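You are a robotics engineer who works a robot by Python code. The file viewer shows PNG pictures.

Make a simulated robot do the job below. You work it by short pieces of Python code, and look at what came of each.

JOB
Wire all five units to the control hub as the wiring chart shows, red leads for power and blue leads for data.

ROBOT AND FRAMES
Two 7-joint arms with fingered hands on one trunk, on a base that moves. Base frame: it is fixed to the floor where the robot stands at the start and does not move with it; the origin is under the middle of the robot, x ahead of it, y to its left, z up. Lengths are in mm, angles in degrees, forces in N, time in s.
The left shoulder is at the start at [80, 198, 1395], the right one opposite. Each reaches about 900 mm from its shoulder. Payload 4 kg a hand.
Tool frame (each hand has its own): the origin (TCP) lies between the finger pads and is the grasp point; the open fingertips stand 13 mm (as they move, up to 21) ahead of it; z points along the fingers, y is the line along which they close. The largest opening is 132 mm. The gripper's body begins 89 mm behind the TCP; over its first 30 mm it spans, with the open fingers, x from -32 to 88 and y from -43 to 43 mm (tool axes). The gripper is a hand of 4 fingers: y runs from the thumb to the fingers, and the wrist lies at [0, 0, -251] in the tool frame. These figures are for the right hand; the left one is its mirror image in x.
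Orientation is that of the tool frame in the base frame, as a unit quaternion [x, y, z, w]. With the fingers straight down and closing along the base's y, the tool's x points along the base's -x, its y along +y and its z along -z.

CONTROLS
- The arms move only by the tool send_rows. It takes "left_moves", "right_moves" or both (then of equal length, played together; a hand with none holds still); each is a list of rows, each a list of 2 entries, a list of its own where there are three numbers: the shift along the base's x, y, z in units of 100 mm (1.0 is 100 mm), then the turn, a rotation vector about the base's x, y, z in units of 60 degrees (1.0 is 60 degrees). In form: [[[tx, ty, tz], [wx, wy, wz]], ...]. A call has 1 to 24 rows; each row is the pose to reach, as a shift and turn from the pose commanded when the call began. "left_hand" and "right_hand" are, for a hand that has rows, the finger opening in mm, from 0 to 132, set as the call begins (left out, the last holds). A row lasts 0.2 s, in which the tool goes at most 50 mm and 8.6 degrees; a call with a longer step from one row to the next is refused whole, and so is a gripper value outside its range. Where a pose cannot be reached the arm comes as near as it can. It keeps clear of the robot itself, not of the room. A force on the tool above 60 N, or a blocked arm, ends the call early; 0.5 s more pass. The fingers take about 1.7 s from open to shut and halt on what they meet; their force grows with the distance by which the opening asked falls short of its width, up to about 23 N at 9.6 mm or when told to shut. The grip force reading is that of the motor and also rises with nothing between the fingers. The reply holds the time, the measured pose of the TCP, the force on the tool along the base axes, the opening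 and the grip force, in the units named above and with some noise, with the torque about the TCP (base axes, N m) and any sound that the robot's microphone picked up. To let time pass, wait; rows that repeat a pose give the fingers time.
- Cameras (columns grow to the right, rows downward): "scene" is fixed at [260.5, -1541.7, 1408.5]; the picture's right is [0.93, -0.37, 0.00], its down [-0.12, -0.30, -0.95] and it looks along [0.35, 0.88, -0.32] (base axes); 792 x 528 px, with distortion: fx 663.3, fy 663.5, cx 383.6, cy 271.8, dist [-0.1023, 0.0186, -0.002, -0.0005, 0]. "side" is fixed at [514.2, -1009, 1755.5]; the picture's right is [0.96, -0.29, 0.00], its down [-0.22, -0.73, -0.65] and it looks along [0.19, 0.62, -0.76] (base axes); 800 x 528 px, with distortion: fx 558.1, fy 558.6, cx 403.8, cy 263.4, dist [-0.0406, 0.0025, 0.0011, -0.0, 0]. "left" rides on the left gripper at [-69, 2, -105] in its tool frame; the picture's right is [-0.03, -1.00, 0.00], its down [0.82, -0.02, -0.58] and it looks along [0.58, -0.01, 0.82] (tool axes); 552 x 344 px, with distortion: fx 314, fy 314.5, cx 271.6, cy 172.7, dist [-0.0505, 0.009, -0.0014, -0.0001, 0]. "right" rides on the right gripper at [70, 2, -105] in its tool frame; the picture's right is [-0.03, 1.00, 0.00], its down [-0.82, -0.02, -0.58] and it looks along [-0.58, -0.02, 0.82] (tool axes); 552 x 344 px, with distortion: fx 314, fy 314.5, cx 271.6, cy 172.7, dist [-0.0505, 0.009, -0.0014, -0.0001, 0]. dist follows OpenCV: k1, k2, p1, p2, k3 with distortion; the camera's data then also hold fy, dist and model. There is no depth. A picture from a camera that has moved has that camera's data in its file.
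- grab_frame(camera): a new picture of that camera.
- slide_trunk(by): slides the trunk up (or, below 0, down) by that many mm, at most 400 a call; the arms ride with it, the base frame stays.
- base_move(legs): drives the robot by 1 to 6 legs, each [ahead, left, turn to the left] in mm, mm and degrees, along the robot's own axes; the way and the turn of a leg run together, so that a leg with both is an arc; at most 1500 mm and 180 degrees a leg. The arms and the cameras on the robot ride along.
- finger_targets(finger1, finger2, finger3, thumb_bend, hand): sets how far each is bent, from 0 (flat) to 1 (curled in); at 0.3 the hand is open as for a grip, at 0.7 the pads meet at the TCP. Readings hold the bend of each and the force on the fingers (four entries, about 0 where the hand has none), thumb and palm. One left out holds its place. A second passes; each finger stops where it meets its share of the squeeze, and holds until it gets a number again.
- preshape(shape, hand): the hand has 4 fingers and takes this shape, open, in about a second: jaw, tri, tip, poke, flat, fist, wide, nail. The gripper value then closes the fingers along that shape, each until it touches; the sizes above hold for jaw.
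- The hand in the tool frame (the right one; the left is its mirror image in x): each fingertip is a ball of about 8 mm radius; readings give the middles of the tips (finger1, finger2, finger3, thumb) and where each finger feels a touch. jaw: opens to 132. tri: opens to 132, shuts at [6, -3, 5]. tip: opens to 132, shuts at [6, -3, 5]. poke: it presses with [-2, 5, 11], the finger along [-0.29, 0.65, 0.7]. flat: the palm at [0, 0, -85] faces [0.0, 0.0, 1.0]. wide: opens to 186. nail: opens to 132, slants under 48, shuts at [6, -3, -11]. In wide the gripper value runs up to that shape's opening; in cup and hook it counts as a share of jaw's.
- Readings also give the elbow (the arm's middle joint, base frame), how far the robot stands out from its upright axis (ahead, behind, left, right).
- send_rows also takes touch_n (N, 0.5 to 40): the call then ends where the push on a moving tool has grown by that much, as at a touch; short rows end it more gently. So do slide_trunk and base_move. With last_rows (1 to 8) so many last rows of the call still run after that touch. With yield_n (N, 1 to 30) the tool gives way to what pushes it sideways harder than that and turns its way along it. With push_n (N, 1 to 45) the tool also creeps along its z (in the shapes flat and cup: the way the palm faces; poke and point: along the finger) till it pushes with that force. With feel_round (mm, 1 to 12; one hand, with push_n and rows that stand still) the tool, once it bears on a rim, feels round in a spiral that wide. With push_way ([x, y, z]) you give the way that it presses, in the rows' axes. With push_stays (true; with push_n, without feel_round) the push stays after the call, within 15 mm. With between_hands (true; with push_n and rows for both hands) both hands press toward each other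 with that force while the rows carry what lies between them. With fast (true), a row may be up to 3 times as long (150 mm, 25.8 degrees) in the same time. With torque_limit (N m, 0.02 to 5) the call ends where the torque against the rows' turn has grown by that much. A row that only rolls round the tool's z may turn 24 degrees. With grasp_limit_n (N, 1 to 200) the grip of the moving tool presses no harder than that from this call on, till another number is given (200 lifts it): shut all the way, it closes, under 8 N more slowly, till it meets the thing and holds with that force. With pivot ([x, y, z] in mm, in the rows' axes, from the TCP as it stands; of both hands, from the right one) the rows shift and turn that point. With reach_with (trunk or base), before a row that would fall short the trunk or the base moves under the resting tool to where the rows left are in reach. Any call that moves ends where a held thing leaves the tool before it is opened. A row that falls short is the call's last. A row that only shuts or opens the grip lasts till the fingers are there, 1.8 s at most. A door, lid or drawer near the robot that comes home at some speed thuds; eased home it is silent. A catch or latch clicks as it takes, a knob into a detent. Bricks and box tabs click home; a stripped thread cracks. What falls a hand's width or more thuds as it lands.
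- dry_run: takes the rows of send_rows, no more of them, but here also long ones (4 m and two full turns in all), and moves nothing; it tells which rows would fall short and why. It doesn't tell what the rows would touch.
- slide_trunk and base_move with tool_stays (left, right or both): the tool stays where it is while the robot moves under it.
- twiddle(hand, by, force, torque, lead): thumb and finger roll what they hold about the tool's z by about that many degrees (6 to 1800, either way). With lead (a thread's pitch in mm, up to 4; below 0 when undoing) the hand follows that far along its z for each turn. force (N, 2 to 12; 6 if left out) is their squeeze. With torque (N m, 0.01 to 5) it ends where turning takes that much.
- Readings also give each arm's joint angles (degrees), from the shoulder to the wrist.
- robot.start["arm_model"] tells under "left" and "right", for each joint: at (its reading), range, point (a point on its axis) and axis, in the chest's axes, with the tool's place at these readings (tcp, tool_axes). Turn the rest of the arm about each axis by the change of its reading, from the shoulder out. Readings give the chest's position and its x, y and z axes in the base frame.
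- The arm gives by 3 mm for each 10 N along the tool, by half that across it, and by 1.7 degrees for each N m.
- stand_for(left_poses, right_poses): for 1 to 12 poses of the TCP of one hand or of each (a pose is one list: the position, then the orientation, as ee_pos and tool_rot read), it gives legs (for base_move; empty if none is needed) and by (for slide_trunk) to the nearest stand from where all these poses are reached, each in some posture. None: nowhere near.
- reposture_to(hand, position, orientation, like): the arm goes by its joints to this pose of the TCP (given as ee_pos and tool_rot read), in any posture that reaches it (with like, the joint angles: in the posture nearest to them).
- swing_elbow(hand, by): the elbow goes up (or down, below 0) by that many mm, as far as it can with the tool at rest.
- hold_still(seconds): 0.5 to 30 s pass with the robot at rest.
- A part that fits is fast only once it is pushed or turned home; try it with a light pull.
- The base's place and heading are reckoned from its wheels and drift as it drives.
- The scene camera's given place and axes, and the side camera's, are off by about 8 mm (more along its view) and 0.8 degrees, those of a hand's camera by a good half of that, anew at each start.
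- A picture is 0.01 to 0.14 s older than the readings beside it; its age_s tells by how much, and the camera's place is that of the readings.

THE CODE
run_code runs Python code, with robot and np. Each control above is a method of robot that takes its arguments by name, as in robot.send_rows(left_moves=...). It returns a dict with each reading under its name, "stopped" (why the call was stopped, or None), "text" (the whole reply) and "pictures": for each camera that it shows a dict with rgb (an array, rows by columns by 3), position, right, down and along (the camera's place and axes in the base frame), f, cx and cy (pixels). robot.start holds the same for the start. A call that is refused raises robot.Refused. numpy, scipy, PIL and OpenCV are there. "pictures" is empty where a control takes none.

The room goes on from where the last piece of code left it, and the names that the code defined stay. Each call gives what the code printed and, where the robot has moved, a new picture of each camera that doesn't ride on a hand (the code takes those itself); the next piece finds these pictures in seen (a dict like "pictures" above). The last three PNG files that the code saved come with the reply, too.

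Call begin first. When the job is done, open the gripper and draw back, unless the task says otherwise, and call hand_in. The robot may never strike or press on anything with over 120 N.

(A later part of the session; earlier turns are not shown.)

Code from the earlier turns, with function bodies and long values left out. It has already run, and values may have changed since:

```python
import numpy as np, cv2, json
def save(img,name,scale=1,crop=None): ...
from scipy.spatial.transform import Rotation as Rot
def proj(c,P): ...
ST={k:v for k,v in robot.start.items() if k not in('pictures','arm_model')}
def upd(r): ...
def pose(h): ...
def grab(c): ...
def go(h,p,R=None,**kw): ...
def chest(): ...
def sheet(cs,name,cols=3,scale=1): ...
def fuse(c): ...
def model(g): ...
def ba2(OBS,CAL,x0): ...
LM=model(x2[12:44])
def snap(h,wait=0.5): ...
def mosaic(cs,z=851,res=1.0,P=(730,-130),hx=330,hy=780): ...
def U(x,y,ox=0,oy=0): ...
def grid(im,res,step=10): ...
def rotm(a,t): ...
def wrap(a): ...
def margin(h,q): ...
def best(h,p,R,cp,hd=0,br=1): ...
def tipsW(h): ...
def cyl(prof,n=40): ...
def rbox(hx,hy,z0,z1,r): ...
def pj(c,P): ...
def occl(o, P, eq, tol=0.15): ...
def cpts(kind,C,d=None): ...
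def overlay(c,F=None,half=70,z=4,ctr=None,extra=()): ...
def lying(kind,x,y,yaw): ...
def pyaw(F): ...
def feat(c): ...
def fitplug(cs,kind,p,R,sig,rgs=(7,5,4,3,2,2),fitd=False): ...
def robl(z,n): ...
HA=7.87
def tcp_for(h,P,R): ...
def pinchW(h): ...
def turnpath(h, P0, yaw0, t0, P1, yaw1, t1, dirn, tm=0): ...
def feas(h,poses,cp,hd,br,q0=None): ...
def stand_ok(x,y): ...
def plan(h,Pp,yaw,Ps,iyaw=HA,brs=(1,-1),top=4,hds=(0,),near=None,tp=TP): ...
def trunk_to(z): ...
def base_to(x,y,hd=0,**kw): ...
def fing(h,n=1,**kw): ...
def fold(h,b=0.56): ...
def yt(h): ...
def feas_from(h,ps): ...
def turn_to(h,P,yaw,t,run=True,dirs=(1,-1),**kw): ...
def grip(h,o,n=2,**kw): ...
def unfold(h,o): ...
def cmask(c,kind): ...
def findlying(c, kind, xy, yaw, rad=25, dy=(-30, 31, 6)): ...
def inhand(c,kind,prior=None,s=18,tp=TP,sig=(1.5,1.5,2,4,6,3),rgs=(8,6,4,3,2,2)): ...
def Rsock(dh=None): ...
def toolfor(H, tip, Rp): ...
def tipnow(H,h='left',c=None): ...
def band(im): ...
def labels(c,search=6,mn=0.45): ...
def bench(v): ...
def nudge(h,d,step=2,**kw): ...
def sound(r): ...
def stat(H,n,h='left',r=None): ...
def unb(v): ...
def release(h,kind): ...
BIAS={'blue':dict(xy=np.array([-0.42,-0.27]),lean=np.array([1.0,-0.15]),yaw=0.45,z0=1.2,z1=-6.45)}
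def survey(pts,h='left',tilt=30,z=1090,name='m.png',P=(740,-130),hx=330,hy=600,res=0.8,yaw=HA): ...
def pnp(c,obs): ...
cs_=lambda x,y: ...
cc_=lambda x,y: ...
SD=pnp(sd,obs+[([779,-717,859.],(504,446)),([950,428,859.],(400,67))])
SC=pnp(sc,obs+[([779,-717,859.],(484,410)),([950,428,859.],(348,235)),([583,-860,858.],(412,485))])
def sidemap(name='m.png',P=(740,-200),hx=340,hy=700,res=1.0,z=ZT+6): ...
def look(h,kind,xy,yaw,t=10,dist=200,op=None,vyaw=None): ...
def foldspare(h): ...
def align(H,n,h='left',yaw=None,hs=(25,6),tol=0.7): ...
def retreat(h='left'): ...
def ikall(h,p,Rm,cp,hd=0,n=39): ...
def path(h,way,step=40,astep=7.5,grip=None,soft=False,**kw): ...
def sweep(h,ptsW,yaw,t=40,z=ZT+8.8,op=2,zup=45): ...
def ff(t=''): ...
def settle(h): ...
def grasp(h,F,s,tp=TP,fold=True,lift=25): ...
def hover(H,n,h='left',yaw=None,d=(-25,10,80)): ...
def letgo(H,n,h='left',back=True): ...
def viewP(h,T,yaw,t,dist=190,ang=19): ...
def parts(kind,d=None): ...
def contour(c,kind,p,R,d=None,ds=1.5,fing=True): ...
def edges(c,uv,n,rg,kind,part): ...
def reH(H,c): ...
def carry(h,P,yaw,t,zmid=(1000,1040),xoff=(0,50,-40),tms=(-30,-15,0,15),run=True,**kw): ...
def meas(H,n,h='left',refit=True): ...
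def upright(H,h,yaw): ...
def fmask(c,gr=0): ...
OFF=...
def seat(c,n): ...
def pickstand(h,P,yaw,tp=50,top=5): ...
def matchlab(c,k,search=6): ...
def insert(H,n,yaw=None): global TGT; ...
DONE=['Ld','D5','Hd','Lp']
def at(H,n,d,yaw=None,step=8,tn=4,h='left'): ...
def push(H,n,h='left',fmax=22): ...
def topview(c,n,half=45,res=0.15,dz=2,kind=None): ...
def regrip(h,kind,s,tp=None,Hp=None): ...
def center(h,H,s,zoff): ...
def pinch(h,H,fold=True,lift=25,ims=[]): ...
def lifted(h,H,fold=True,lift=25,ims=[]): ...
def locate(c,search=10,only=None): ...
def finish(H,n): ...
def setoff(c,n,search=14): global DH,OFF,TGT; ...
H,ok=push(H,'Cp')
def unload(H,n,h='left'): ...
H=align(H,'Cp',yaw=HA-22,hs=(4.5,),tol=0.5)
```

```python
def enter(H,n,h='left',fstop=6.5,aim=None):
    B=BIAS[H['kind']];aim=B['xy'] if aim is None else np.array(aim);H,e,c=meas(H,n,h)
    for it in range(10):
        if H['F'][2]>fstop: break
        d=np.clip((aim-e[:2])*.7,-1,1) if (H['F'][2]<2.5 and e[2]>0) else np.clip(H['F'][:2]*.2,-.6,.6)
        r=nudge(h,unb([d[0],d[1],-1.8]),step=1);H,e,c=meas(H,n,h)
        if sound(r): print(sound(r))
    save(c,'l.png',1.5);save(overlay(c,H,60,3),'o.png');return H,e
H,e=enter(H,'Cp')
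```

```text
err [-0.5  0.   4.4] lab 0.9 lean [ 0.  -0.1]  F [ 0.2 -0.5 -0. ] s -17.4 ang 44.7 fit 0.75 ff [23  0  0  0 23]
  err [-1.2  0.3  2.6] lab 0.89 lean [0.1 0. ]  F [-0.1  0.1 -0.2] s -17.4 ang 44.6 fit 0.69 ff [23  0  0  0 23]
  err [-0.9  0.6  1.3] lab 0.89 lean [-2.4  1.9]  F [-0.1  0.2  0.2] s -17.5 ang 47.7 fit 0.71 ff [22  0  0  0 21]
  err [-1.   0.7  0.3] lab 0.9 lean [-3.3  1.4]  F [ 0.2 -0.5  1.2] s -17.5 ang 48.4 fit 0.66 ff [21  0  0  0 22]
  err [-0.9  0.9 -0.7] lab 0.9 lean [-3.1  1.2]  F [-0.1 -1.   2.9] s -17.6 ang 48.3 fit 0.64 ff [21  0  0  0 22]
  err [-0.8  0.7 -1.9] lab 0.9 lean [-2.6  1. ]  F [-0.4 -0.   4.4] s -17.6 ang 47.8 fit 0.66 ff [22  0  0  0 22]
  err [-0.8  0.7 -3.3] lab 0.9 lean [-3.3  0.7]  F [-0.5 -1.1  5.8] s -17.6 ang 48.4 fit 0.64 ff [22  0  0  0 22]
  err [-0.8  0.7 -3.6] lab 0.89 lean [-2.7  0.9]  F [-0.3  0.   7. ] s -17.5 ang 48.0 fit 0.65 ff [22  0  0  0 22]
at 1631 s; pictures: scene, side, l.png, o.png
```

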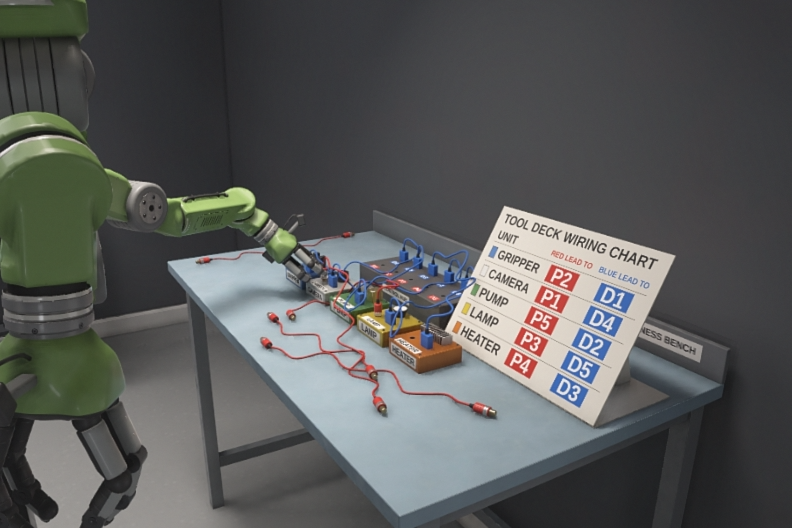

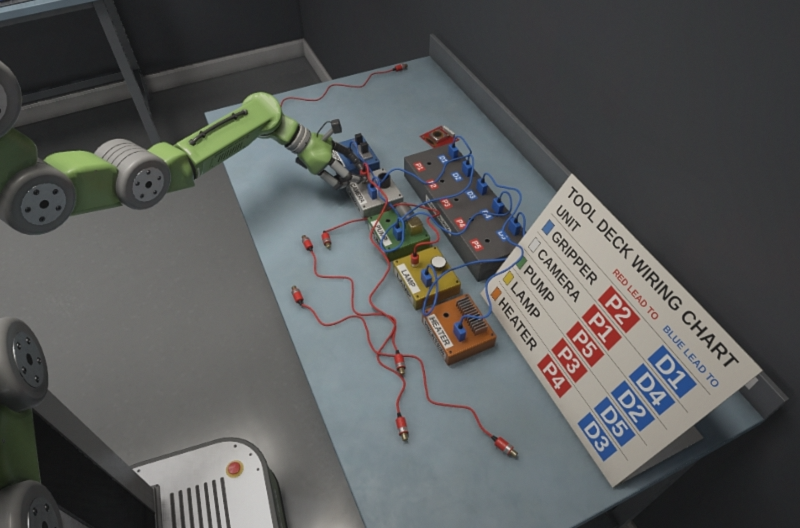

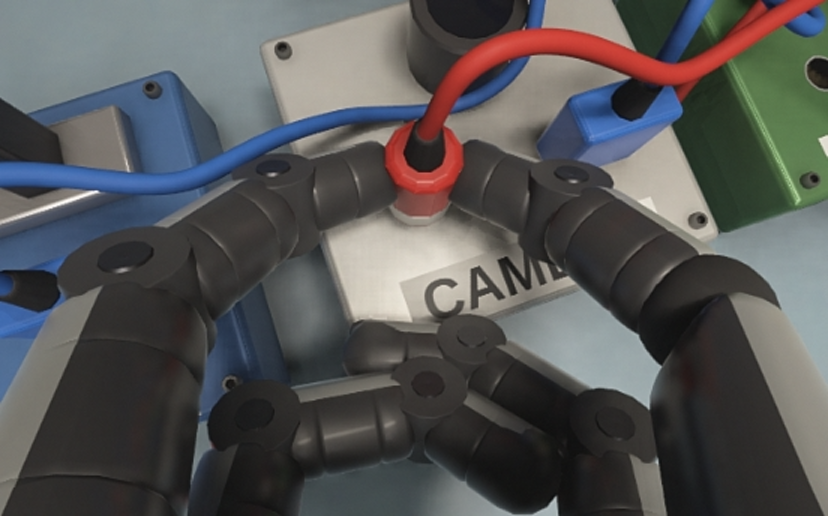

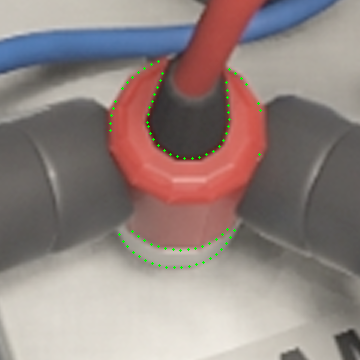

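```python
def pivot(h,deg,d=(0,0,0)):
    p,R=pose(h);P=pinchW(h);R2=Rot.from_rotvec(R.as_matrix()[:,1]*np.radians(deg))*R
    if R2.as_matrix()[2,2]>R.as_matrix()[2,2]: R2=Rot.from_rotvec(-R.as_matrix()[:,1]*np.radians(deg))*R
    return go(h,tcp_for(h,P+unb(d),R2),R2,step=1,soft=True)
def ang(H):
    a=H['Rl'].as_matrix()[:,2];return np.degrees(np.arctan2(abs(a[0]),a[2]))
def home(H,n,h='left',fmax=20):
    B=BIAS[H['kind']];snapd=False;piv=0;H,e,c=meas(H,n,h)
    for it in range(14):
        if np.linalg.norm(e[:2]-B['xy'])>1.7 or np.abs(H['lean']).max()>8 or H['F'][2]>fmax:
            save(c,'l.png',1.5);save(overlay(c,H,60,3),'o.png');print('NOT HOME');return H,False
        d=np.clip((H['lean']-B['lean']*.5)*.3,-1.5,1.5)*(np.abs(H['lean']-B['lean']*.5)>1.2) + np.clip(H['F'][:2]*.2,-1,1)*(np.abs(H['F'][:2])>2)
        if (max(ST[h+'_finger forces'][1:3])>2 or ang(H)>43) and piv<3:
            piv+=1;print('  pivot');r=pivot(h,3.5,[d[0],d[1],-1.5])
        else: r=nudge(h,unb([d[0],d[1],-3.]),step=1)
        s=sound(r);H,e,c=meas(H,n,h)
        if s: print(s)
        if any('snap' in x or 'click' in x for x in s): snapd=True;break
    if snapd:
        z=e[2];r=nudge(h,[0,0,-2.],step=1);H,e,c=meas(H,n,h);print('HOME z',round(z,1),round(e[2],1))
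    save(c,'l.png',1.5);save(overlay(c,H,60,3),'o.png');return H,snapd
H,ok=home(H,'Cp');print(ok)
```

```text
err [-0.7  0.8 -3.6] lab 0.89 lean [-2.6  1. ]  F [-0.7 -0.2  6.6] s -17.5 ang 48.0 fit 0.67 ff [22  0  0  0 22]
  pivot
  err [-0.8  0.8 -3.8] lab 0.86 lean [-3.4  0.9]  F [ 0.4 -0.8  7.6] s -17.5 ang 45.4 fit 0.7 ff [22  0  0  0 22]
  pivot
  err [-0.7  0.6 -4.2] lab 0.81 lean [-3.4  1.3]  F [ 1.7 -0.1  9.2] s -17.3 ang 42.0 fit 0.68 ff [22  0  0  0 22]
  err [-0.7  0.4 -5.5] lab 0.82 lean [-1.3  0.4]  F [ 1.9  0.  11.3] s -17.1 ang 40.0 fit 0.63 ff [23  0  0  0 23]
  err [-0.8  0.4 -9.4] lab 0.85 lean [-0.7  0.4]  F [ 2.8 -0.6  9.9] s -16.9 ang 39.4 fit 0.68 ff [23  0  0  0 22]
['heard: snap']
  err [-0.8  0.4 -9.4] lab 0.85 lean [-0.7  0.4]  F [ 3.2 -1.4 11.4] s -16.7 ang 39.5 fit 0.69 ff [23  0  0  0 23]
HOME z -9.4 -9.4
True
at 1639 s; pictures: scene, side, l.png, o.png
```

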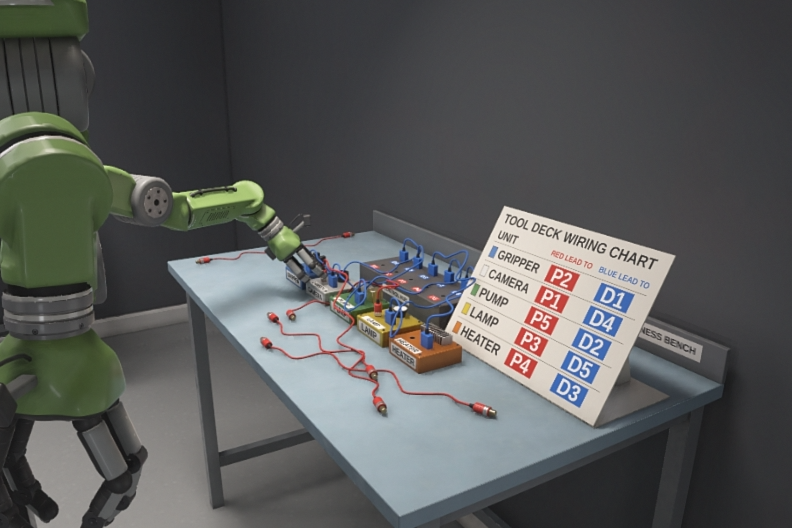

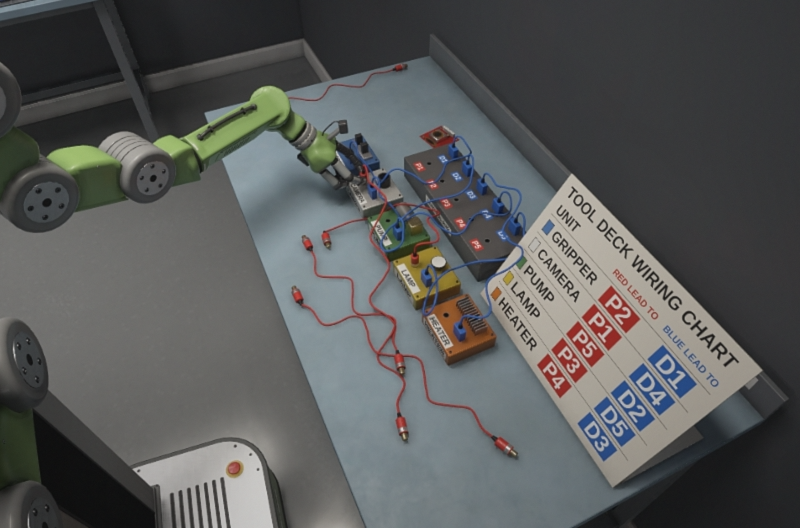

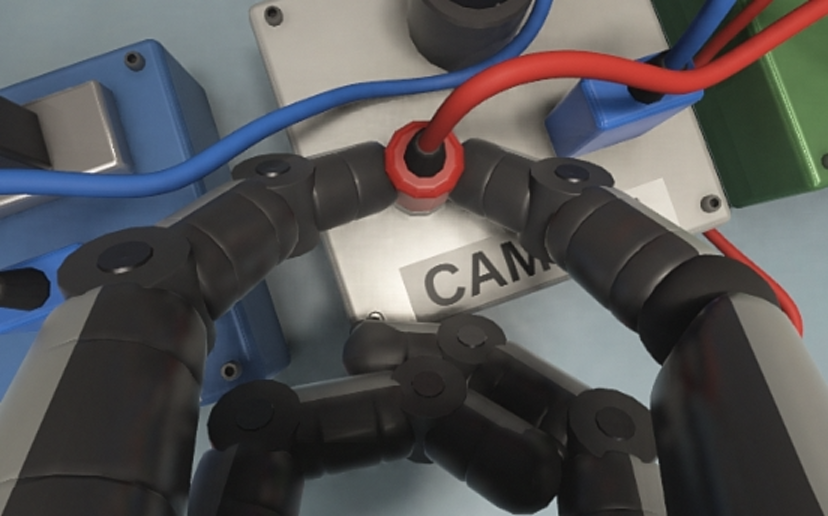

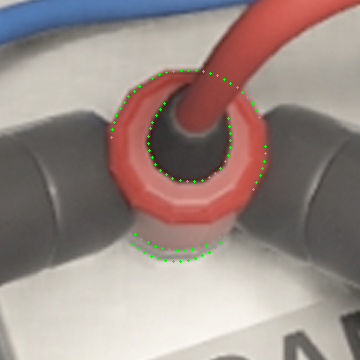

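```python
DONE.append('Cp');letgo(H,'Cp')
go('left',pose('left')[0]+[-10,0,50]);unfold('left',100)
cs=survey([(640,-250),(650,-420),(680,-580)],z=1060,P=(650,-420),hx=200,hy=380,res=0.55,tilt=25)
```

```text
err [-0.8  0.3 -9.2] lab 0.83 lean [-0.5  0.3]  F [1.8 1.  3.2] s -16.6 ang 38.7 fit 0.67 ff [23  0  0  0 22]
  err [-0.9  0.3 -8.9] lab 0.83 lean [-0.6  0.4]  F [1.8 1.4 0.9] s -16.6 ang 38.5 fit 0.69 ff [23  0  0  0 21]
  err [-1.1  0.6 -8.1] lab 0.84 lean [-1.   0.6]  F [ 1.   0.3 -1.8] s -16.6 ang 38.9 fit 0.66 ff [22  0  0  0 22]
open [-18.3, 26.9, 4.8] [-18.5, -25.2, -1.4] [0.0, 0.1, 0.1, 0.0, 0.0, 0.0] []
None [] [-0.48, 0.15, -0.25]
turn [(26, 22, 0)]
left t 1662.2 pos [ 631.9 -204.6 1055.2] z [ 0.48  0.02 -0.88] y [-0.03  1.   -0.  ] F [-0.1, 0.9, 0.4] open 97.1 ff [0.1, 0.1, 0.1, 0.1, 0.0, 0.1] J [16.3, -40.5, 94.5, 59.3, 38.9, -103.0, 109.0] stop stopped in row 9 (left hand): the arm was blocked (arm near the robot's body); the commanded pose is now the measured one
Traceback (most recent call last):
  File "code131", line 3, in <module>
    cs=survey([(640,-250),(650,-420),(680,-580)],z=1060,P=(650,-420),hx=200,hy=380,res=0.55,tilt=25)
  File "code43", line 17, in survey
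    turn_to(h,[x,y,z],yaw+180,-tilt);cs.append(snap(h))
    ~~~~~~~^^^^^^^^^^^^^^^^^^^^^^^^^
  File "code26", line 31, in turn_to
    if run: return path(h,o[0][4][1:],**kw)
                   ~~~~^^^^^^^^^^^^^^^^^^^^
  File "code52", line 23, in path
    brief(h); raise Halt('STOP '+str(r['stopped']))
              ^^^^^^^^^^^^^^^^^^^^^^^^^^^^^^^^^^^^^
Halt: STOP stopped in row 9 (left hand): the arm was blocked (arm near the robot's body); the commanded pose is now the measured one
at 1662 s; pictures: scene, side, l.png
```

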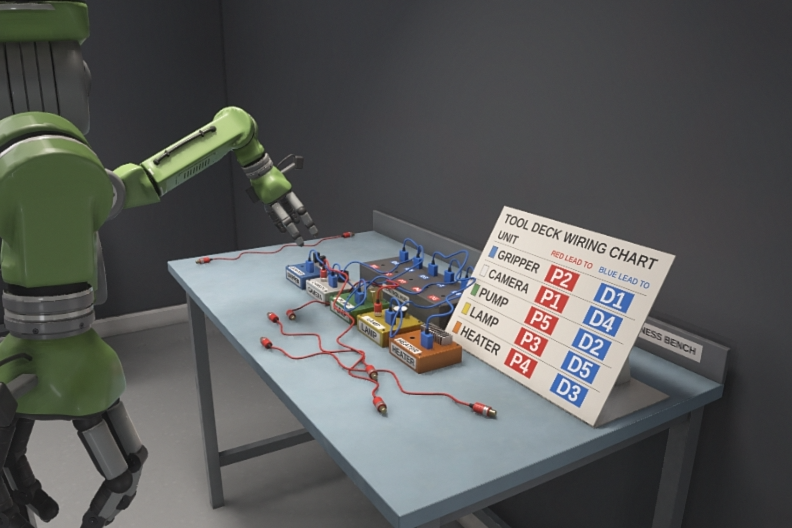

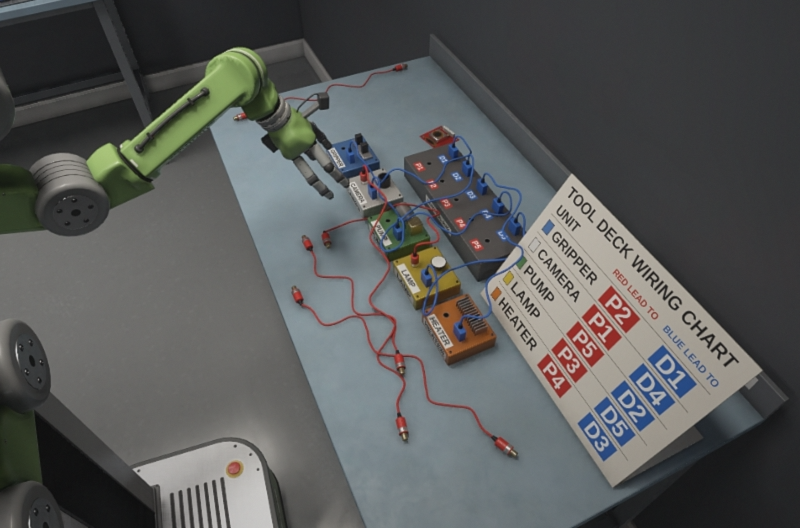

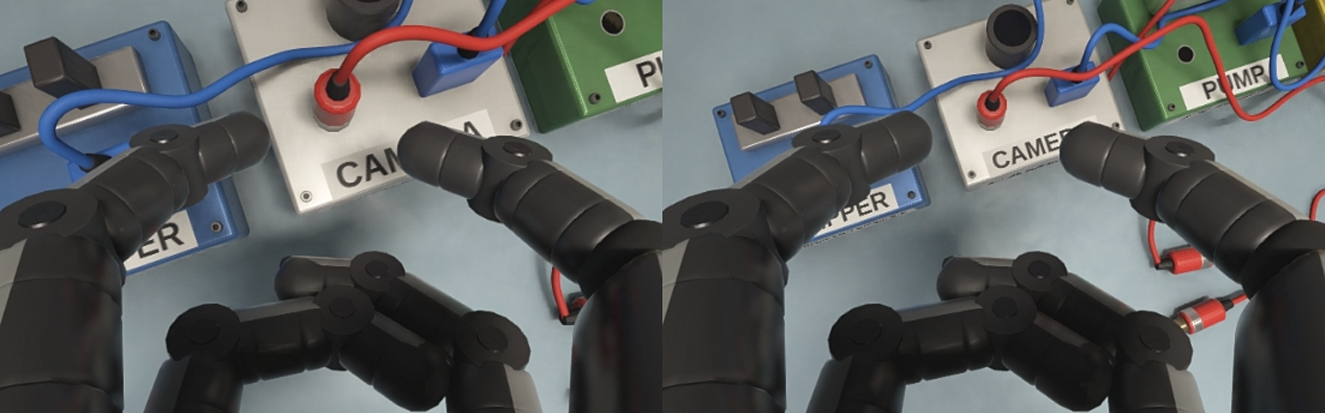

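```python
print(ST['left_elbow'],ST['chest position'],ST.get('stops so far'))
turn_to('left',[740,-250,1070],HA+180,-28)
base_to(0,-600)
cs=survey([(660,-250),(660,-420),(690,-580)],z=1060,P=(650,-420),hx=200,hy=380,res=0.55,tilt=27)
sheet(cs,'l.png',2,1.3)
```

```text
[226.0, -291.9, 1189.1] [101.6, -502.9, 1386.0] 3
turn [(22, 6, 0)]
base [0.8, -604.3, 0.1] chest [3.8, -606.1, 1384.8]
turn [(39, 0, 0)]
turn [(33, 0, 0)]
turn [(21, 0, 0)]
at 1677 s; pictures: scene, side, m.png, l.png
```

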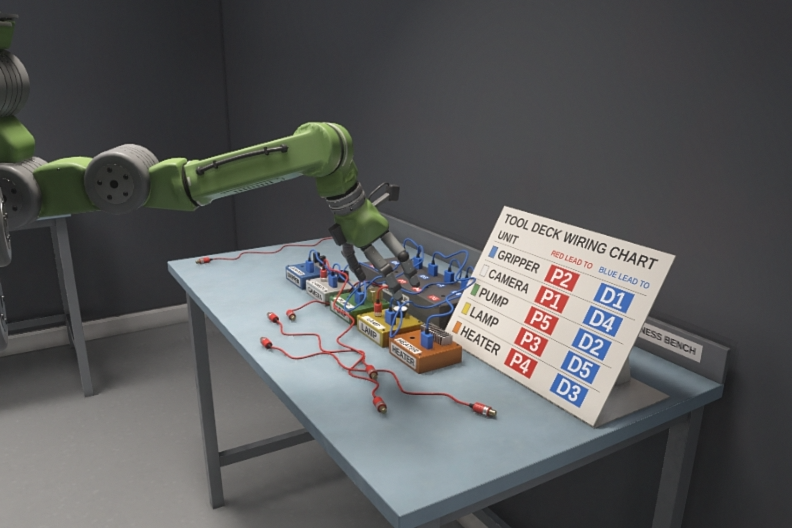

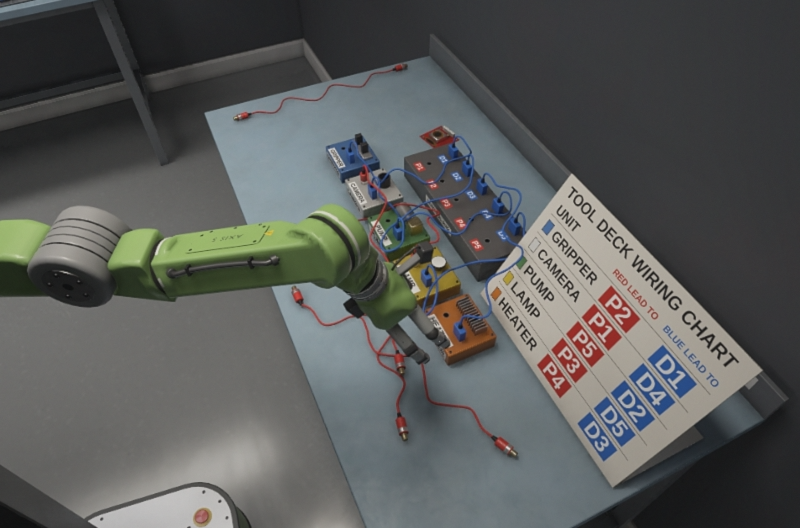

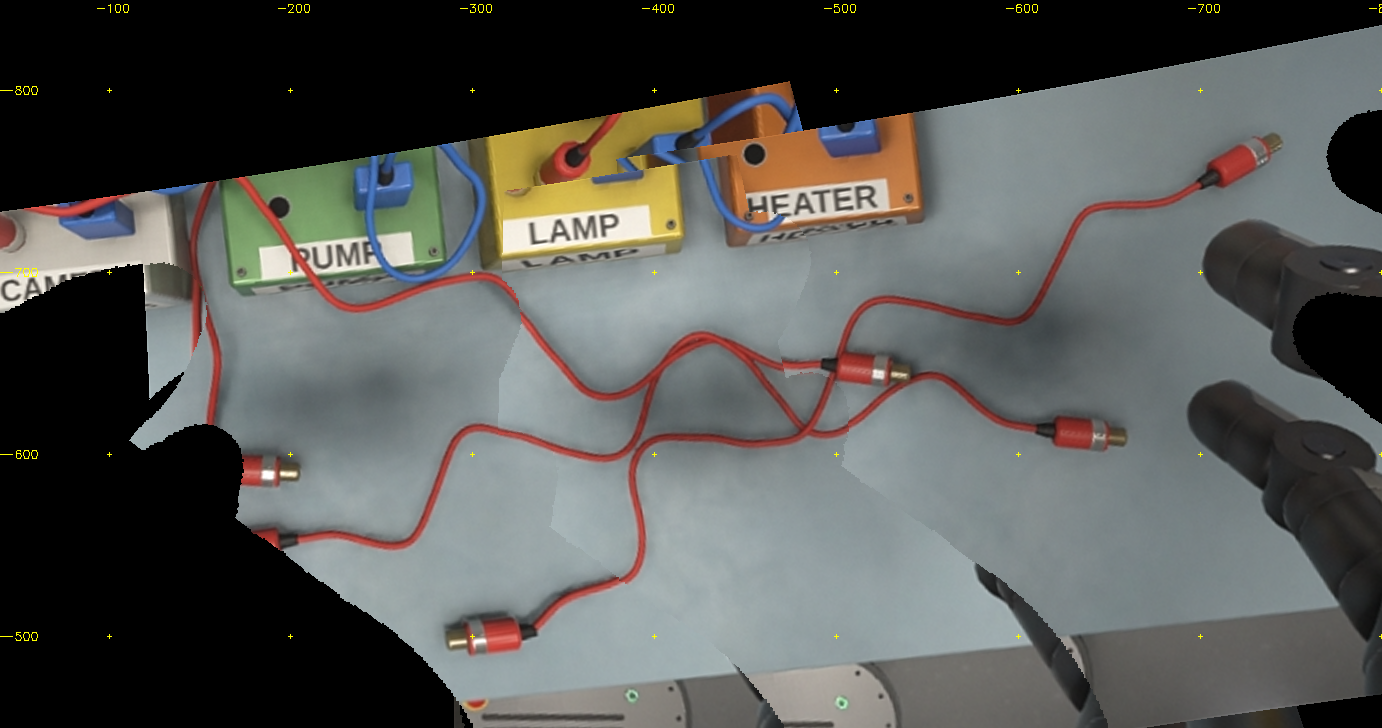

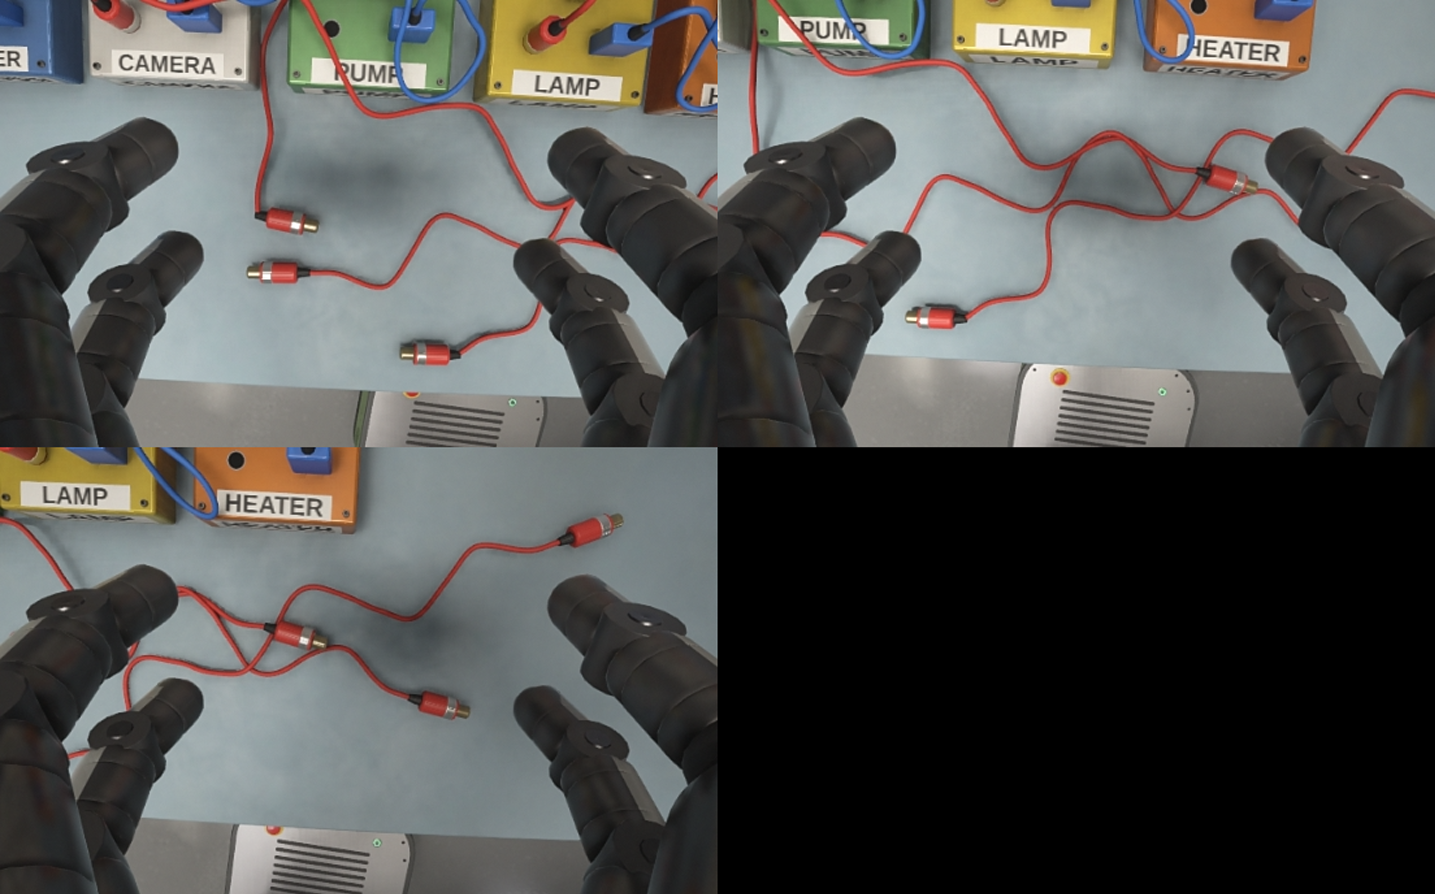

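```python
setoff(cs[1],'Hp',14)
res=plan('left',np.array([500,-305,858.])+OFF,92,LM['Hp']+OFF,iyaw=HA-22,brs=(-1,),top=10,tp=52)
```

```text
seen {}
labels {'U': ([10.9, -23.25], 0.74), 'L': ([6.64, -23.36], 0.92)}
OFF [  3.37 -24.91   0.  ] DH -1.8
left br -1 cands 90 [(32.7, 35, 100, -850, 1420, 0, -1, 1), (32.0, 37, 50, -710, 1420, 0, -1, 1), (31.8, 37, 50, -780, 1380, 0, -1, 1), (31.8, 32, 100, -780, 1420, 0, -1, 1), (30.7, 31, 0, -640, 1420, 0, -1, 1), (28.9, 38, 0, -780, 1380, 0, -1, 1), (24.9, 38, 0, -850, 1330, 0, -1, 1), (23.2, 37, 50, -780, 1330, 0, -1, 1), (21.9, 42, 0, -710, 1330, 0, -1, 1), (21.4, 32, 100, -710, 1380, 0, -1, 1)]
at 1677 s; pictures: none, as the robot has not moved
```

```python
_feas_from0=feas_from
def feas_from(h,ps):
    cp,_=chest();sh=np.array(cp)+[80,198,0];d0=np.linalg.norm(pose(h)[0]-pose(h)[1].apply([0,0,251])-sh)
    d=min(np.linalg.norm(p-R.apply([0,0,251])-sh) for p,R in ps)
    if d<min(385,d0-3): return -1
    return _feas_from0(h,ps)
turn_to('left',[640,-350,1070],HA+180,-25)
trunk_to(1415);base_to(50,-715)
p=np.array([500,-295,858.]);OFF[:2]=[8,-18];T=p+OFF
grip('left',32)
carry('left',viewP('left',T,92,20)+[0,0,70],92,20,zmid=(1060,1100))
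F=look('left','red',p[:2],92,t=20,op=32)
save(F['c'],'l.png',1.5);save(overlay(F['c'],F,60,3),'o.png')
```

```text
turn [(22, 0, 0)]
base [55.3, -715.6, -0.4] chest [57.0, -721.0, 1412.8]
carry [[20.9, -95.5, -30.0, 1060.0, 50.0, 0.0], [20.4, -95.5, -15.0, 1060.0, 50.0, 0.0]]
turn [(22, 0, 0)]
lying [ 517.76 -320.06  859.64] 96.8 score 0.84 0.22 0.84
at 1695 s; pictures: scene, side, l.png, o.png
```

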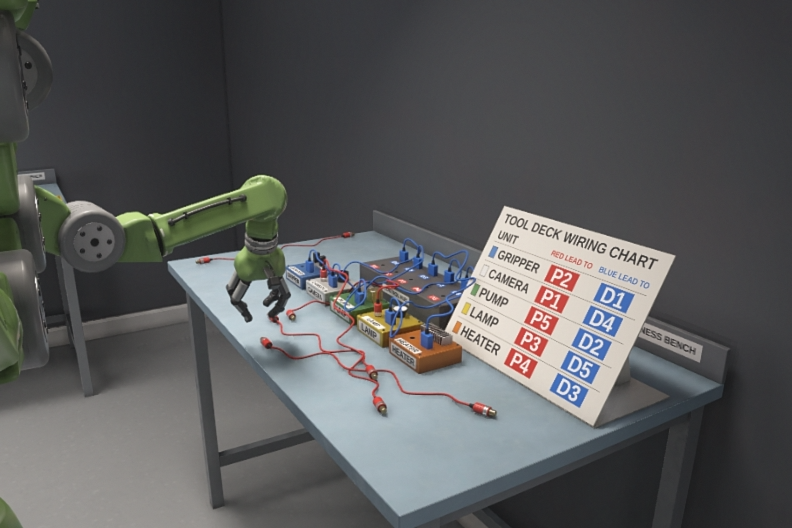

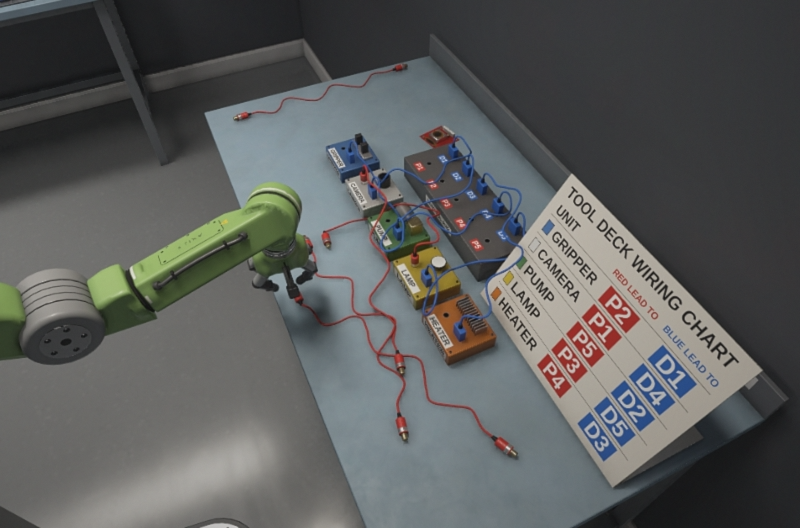

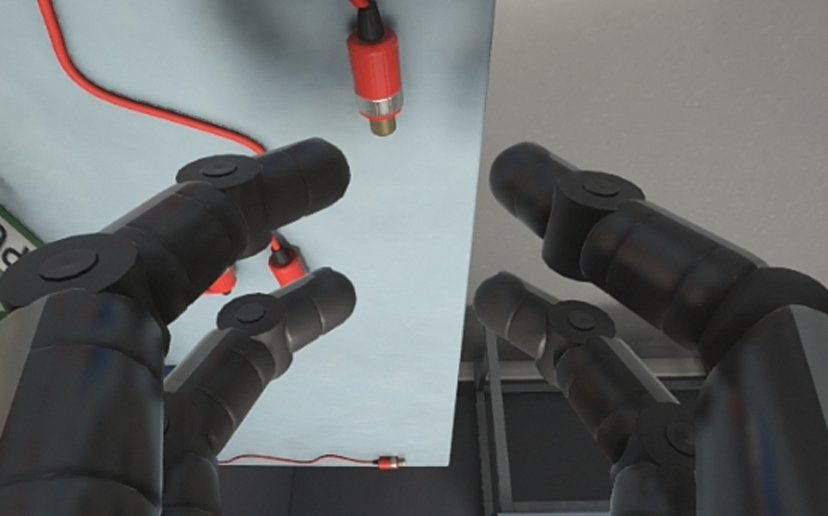

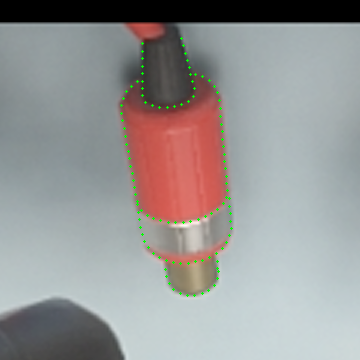

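```python
H=grasp('left',F,20,54)
print(ST['left_finger forces'],pinchW('left'))
```

```text
turn [(32, 5, 0)]
pre [ 2.   -1.66  0.86] 96.6 0.4 0.78
down False [ 0.95  1.61 -0.7 ] [0.0, 0.0, 0.0, 0.0, 0.1, 0.1]
inhand pinch in plug [ -0.99  -1.26 -17.22] ang 35.9 side -0.5 roll -0.4 0.49 0.7 [0.06 0.05 0.31 0.26 0.29 1.7 ]
inhand pinch in plug [ -1.26   0.42 -19.28] ang 36.0 side -0.3 roll -0.2 0.44 0.73 [0.06 0.04 0.31 0.25 0.28 1.72]
inhand pinch in plug [ -0.52   0.22 -19.76] ang 35.9 side -0.1 roll -0.3 0.44 0.66 [0.06 0.04 0.33 0.26 0.3  1.73]
grip [21.6, 0.1, 0.1, 0.0, 21.6, 0.1] 23.0 [-18.1, 12.5, 5.4] [-18.9, -12.5, 5.8] 3.5 -5.1
grip [21.6, 0.0, 0.0, 0.1, 21.6, 0.0] 22.7 [-18.1, 12.5, 5.4] [-18.9, -12.5, 5.8] 3.5 -5.1
fold [18.6, 8.6, -15.0] [21.7, 0.1, 0.0, 0.0, 21.7, 0.0]
inhand pinch in plug [ -0.16  -1.09 -18.72] ang 35.1 side 0.0 roll -1.1 0.47 0.72 [0.05 0.06 0.25 0.29 0.26 2.41]
[21.7, 0.0, 0.0, 0.1, 21.7, 0.1] [ 520.37 -341.69  884.7 ]
at 1726 s; pictures: scene, side, o.png
```

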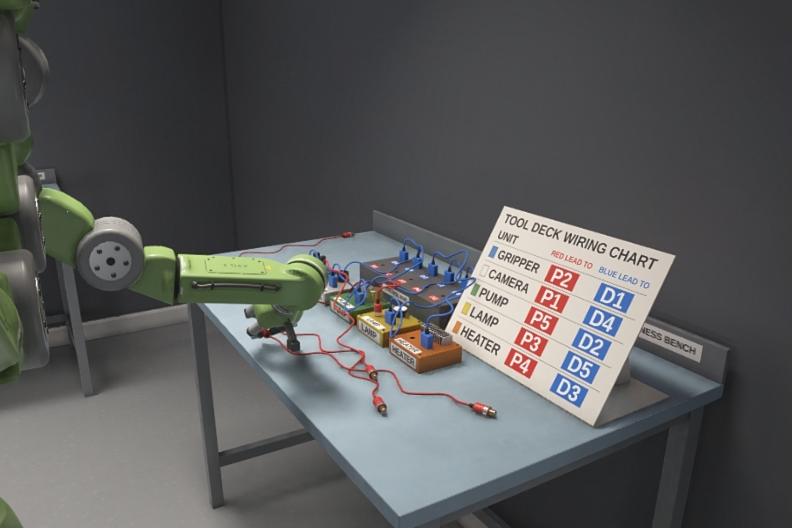

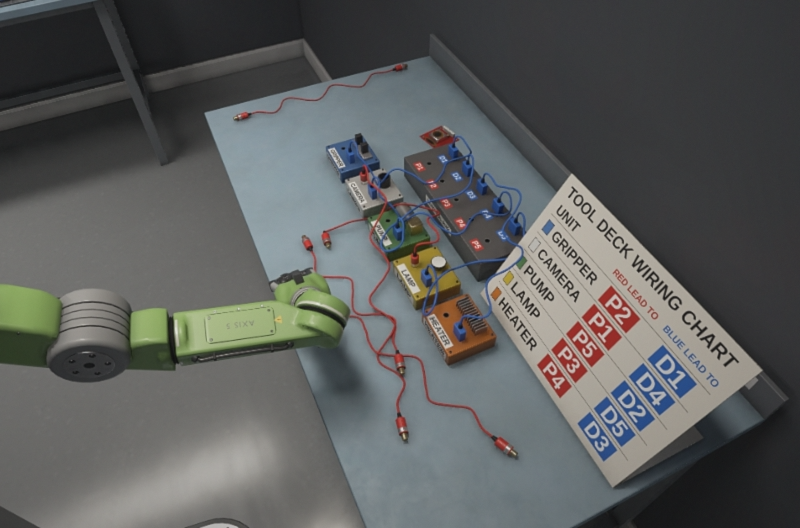

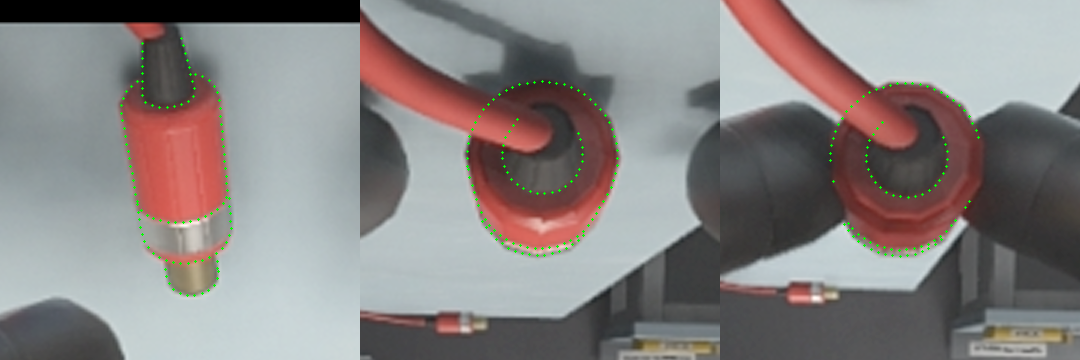

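```python
go('left',pose('left')[0]+[30,0,70],step=15)
carry('left',LM['Hp']+OFF+unb([-70,10,125]),HA-22+180,-38,zmid=(990,1030))
TGT='Hp';H=hover(H,'Hp',yaw=HA-22,d=(-62,10,65))
print(ST['left_finger forces'],ST['left_wrist_force'])
```

```text
carry [[27.4, 69.6, -30.0, 990.0, 0.0, 0.0], [27.1, 69.6, -15.0, 990.0, 0.0, 0.0]]
inhand pinch in plug [ -1.08  -1.22 -19.15] ang 30.5 side -1.8 roll 1.9 0.69 0.63 [0.07 0.08 0.28 0.39 0.27 1.43]
seen {'Hp': [6.82, -26.12]}
labels {'H': ([6.86, -26.03], 0.83)}
OFF [  6.84 -26.08   0.  ] DH -1.8
[22.0, 0.1, 0.1, 0.2, 22.1, 0.0] [-1.0, -0.1, -0.2]
at 1736 s; pictures: scene, side, v.png
```

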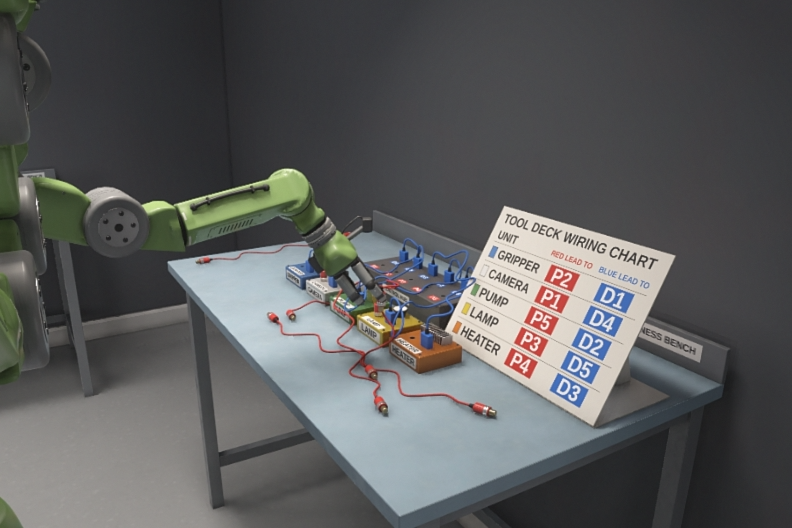

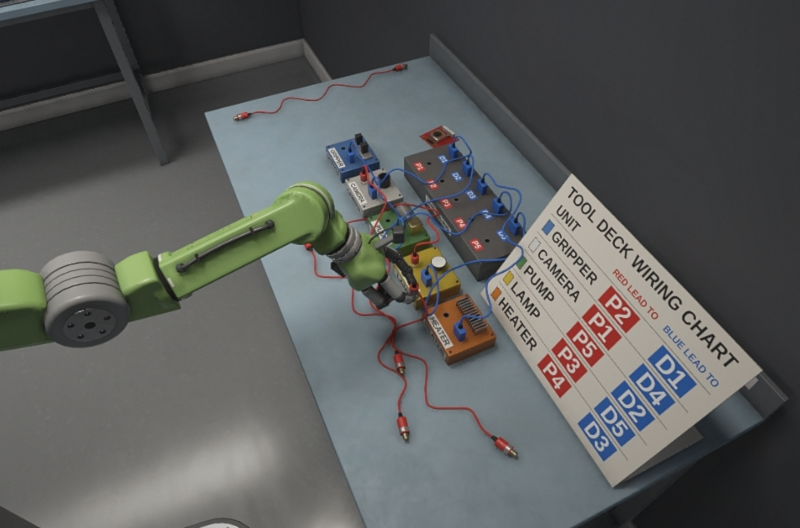

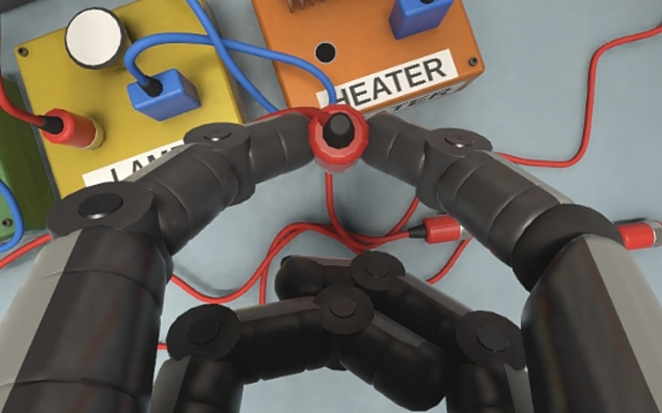

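```python
c=at(H,'Hp',(0,0,55),yaw=HA-22);H,e,c=meas(H,'Hp');save(c,'l.png',1.5)
s1=grab('side')['rgb'];s2=grab('scene')['rgb']
save(np.hstack([cv2.resize(s1[250:390,370:510],None,fx=5,fy=5,interpolation=cv2.INTER_CUBIC),cv2.resize(s2[255:395,340:480],None,fx=5,fy=5,interpolation=cv2.INTER_CUBIC)]),'z.png')
```

```text
err [ 0.3  0.1 55.3] lab 0.78 lean [-0.2  0.3]  F [ 0.1 -0.3 -0.2] s -19.2 ang 30.8 fit 0.58 ff [22  0  0  0 22]
at 1740 s; pictures: scene, side, l.png, z.png
```

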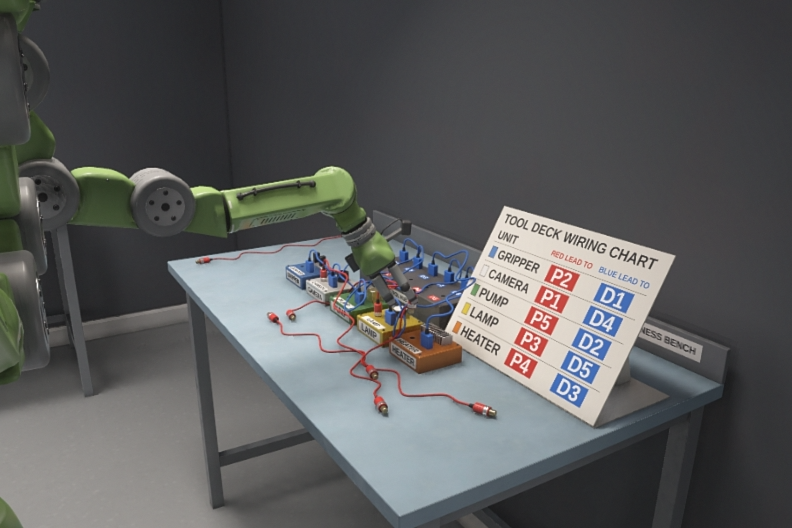

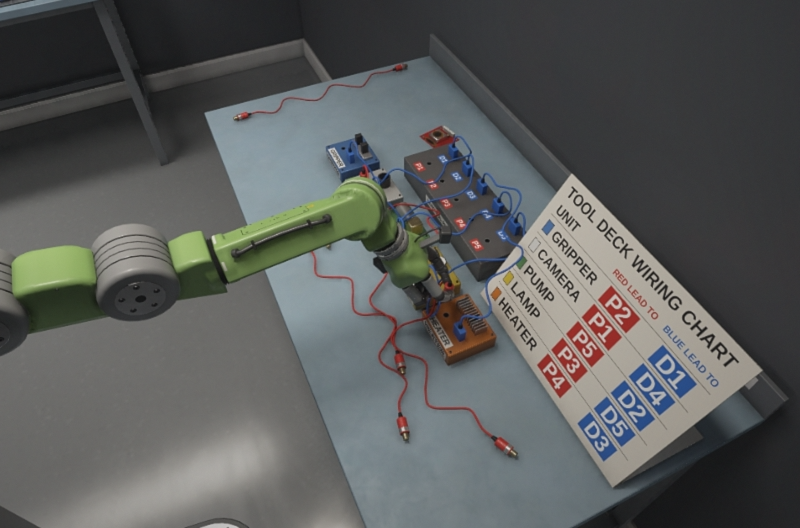

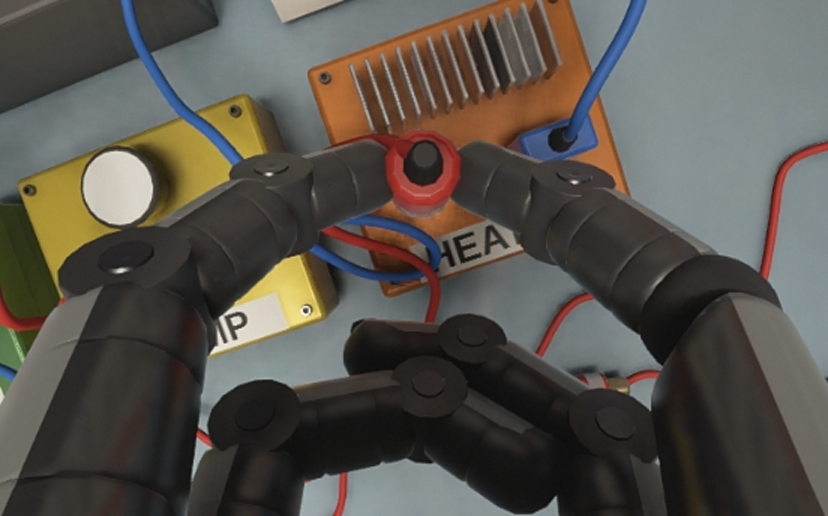

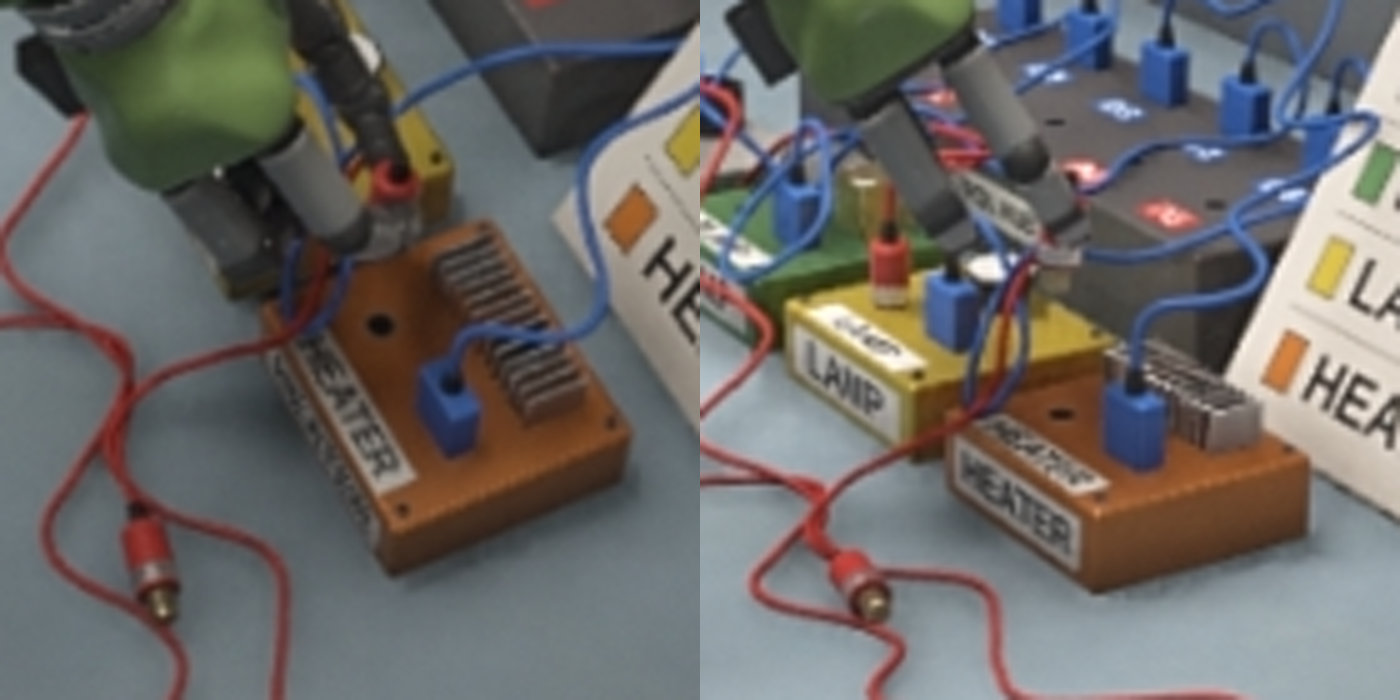

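```python
H=align(H,'Hp',yaw=HA-22,hs=(25,5),tol=0.6)
def zoom2(P,k=70,sc=5,name='z.png'):
    o=[]
    for C,nm in((SD,'side'),(SC,'scene')):
        u,v=np.round(proj(C,np.array(P,float)[None])[0]).astype(int) if True else (0,0);im=grab(nm)['rgb'];im=np.pad(im,((k,k),(k,k),(0,0)))
        o.append(cv2.resize(im[v:v+2*k,u:u+2*k],None,fx=sc,fy=sc,interpolation=cv2.INTER_CUBIC))
    save(np.hstack(o),name)
zoom2(LM['Hp'],50,7)
```

```text
err [-1.9  4.9 25.5] lab 0.75 lean [-3.1  5.5]  F [-0.3 -0.1 -0.1] s -19.2 ang 35.9 fit 0.69 ff [22  0  0  0 22]
  err [1.7 1.6 4.1] lab 0.82 lean [ 0.6 -0.4]  F [ 0.  -0.4 -0.3] s -19.3 ang 35.1 fit 0.55 ff [22  0  0  0 22]
  err [-1.8  0.2  5.3] lab 0.82 lean [-0.3 -1.1]  F [-0.1 -0.3 -0.2] s -19.4 ang 35.7 fit 0.6 ff [22  0  0  0 22]
  err [-0.5  0.1  4.3] lab 0.81 lean [-0.7 -1.2]  F [ 0.3 -0.  -0.2] s -19.5 ang 36.0 fit 0.62 ff [22  0  0  0 22]
at 1747 s; pictures: scene, side, l.png, o.png, z.png
```

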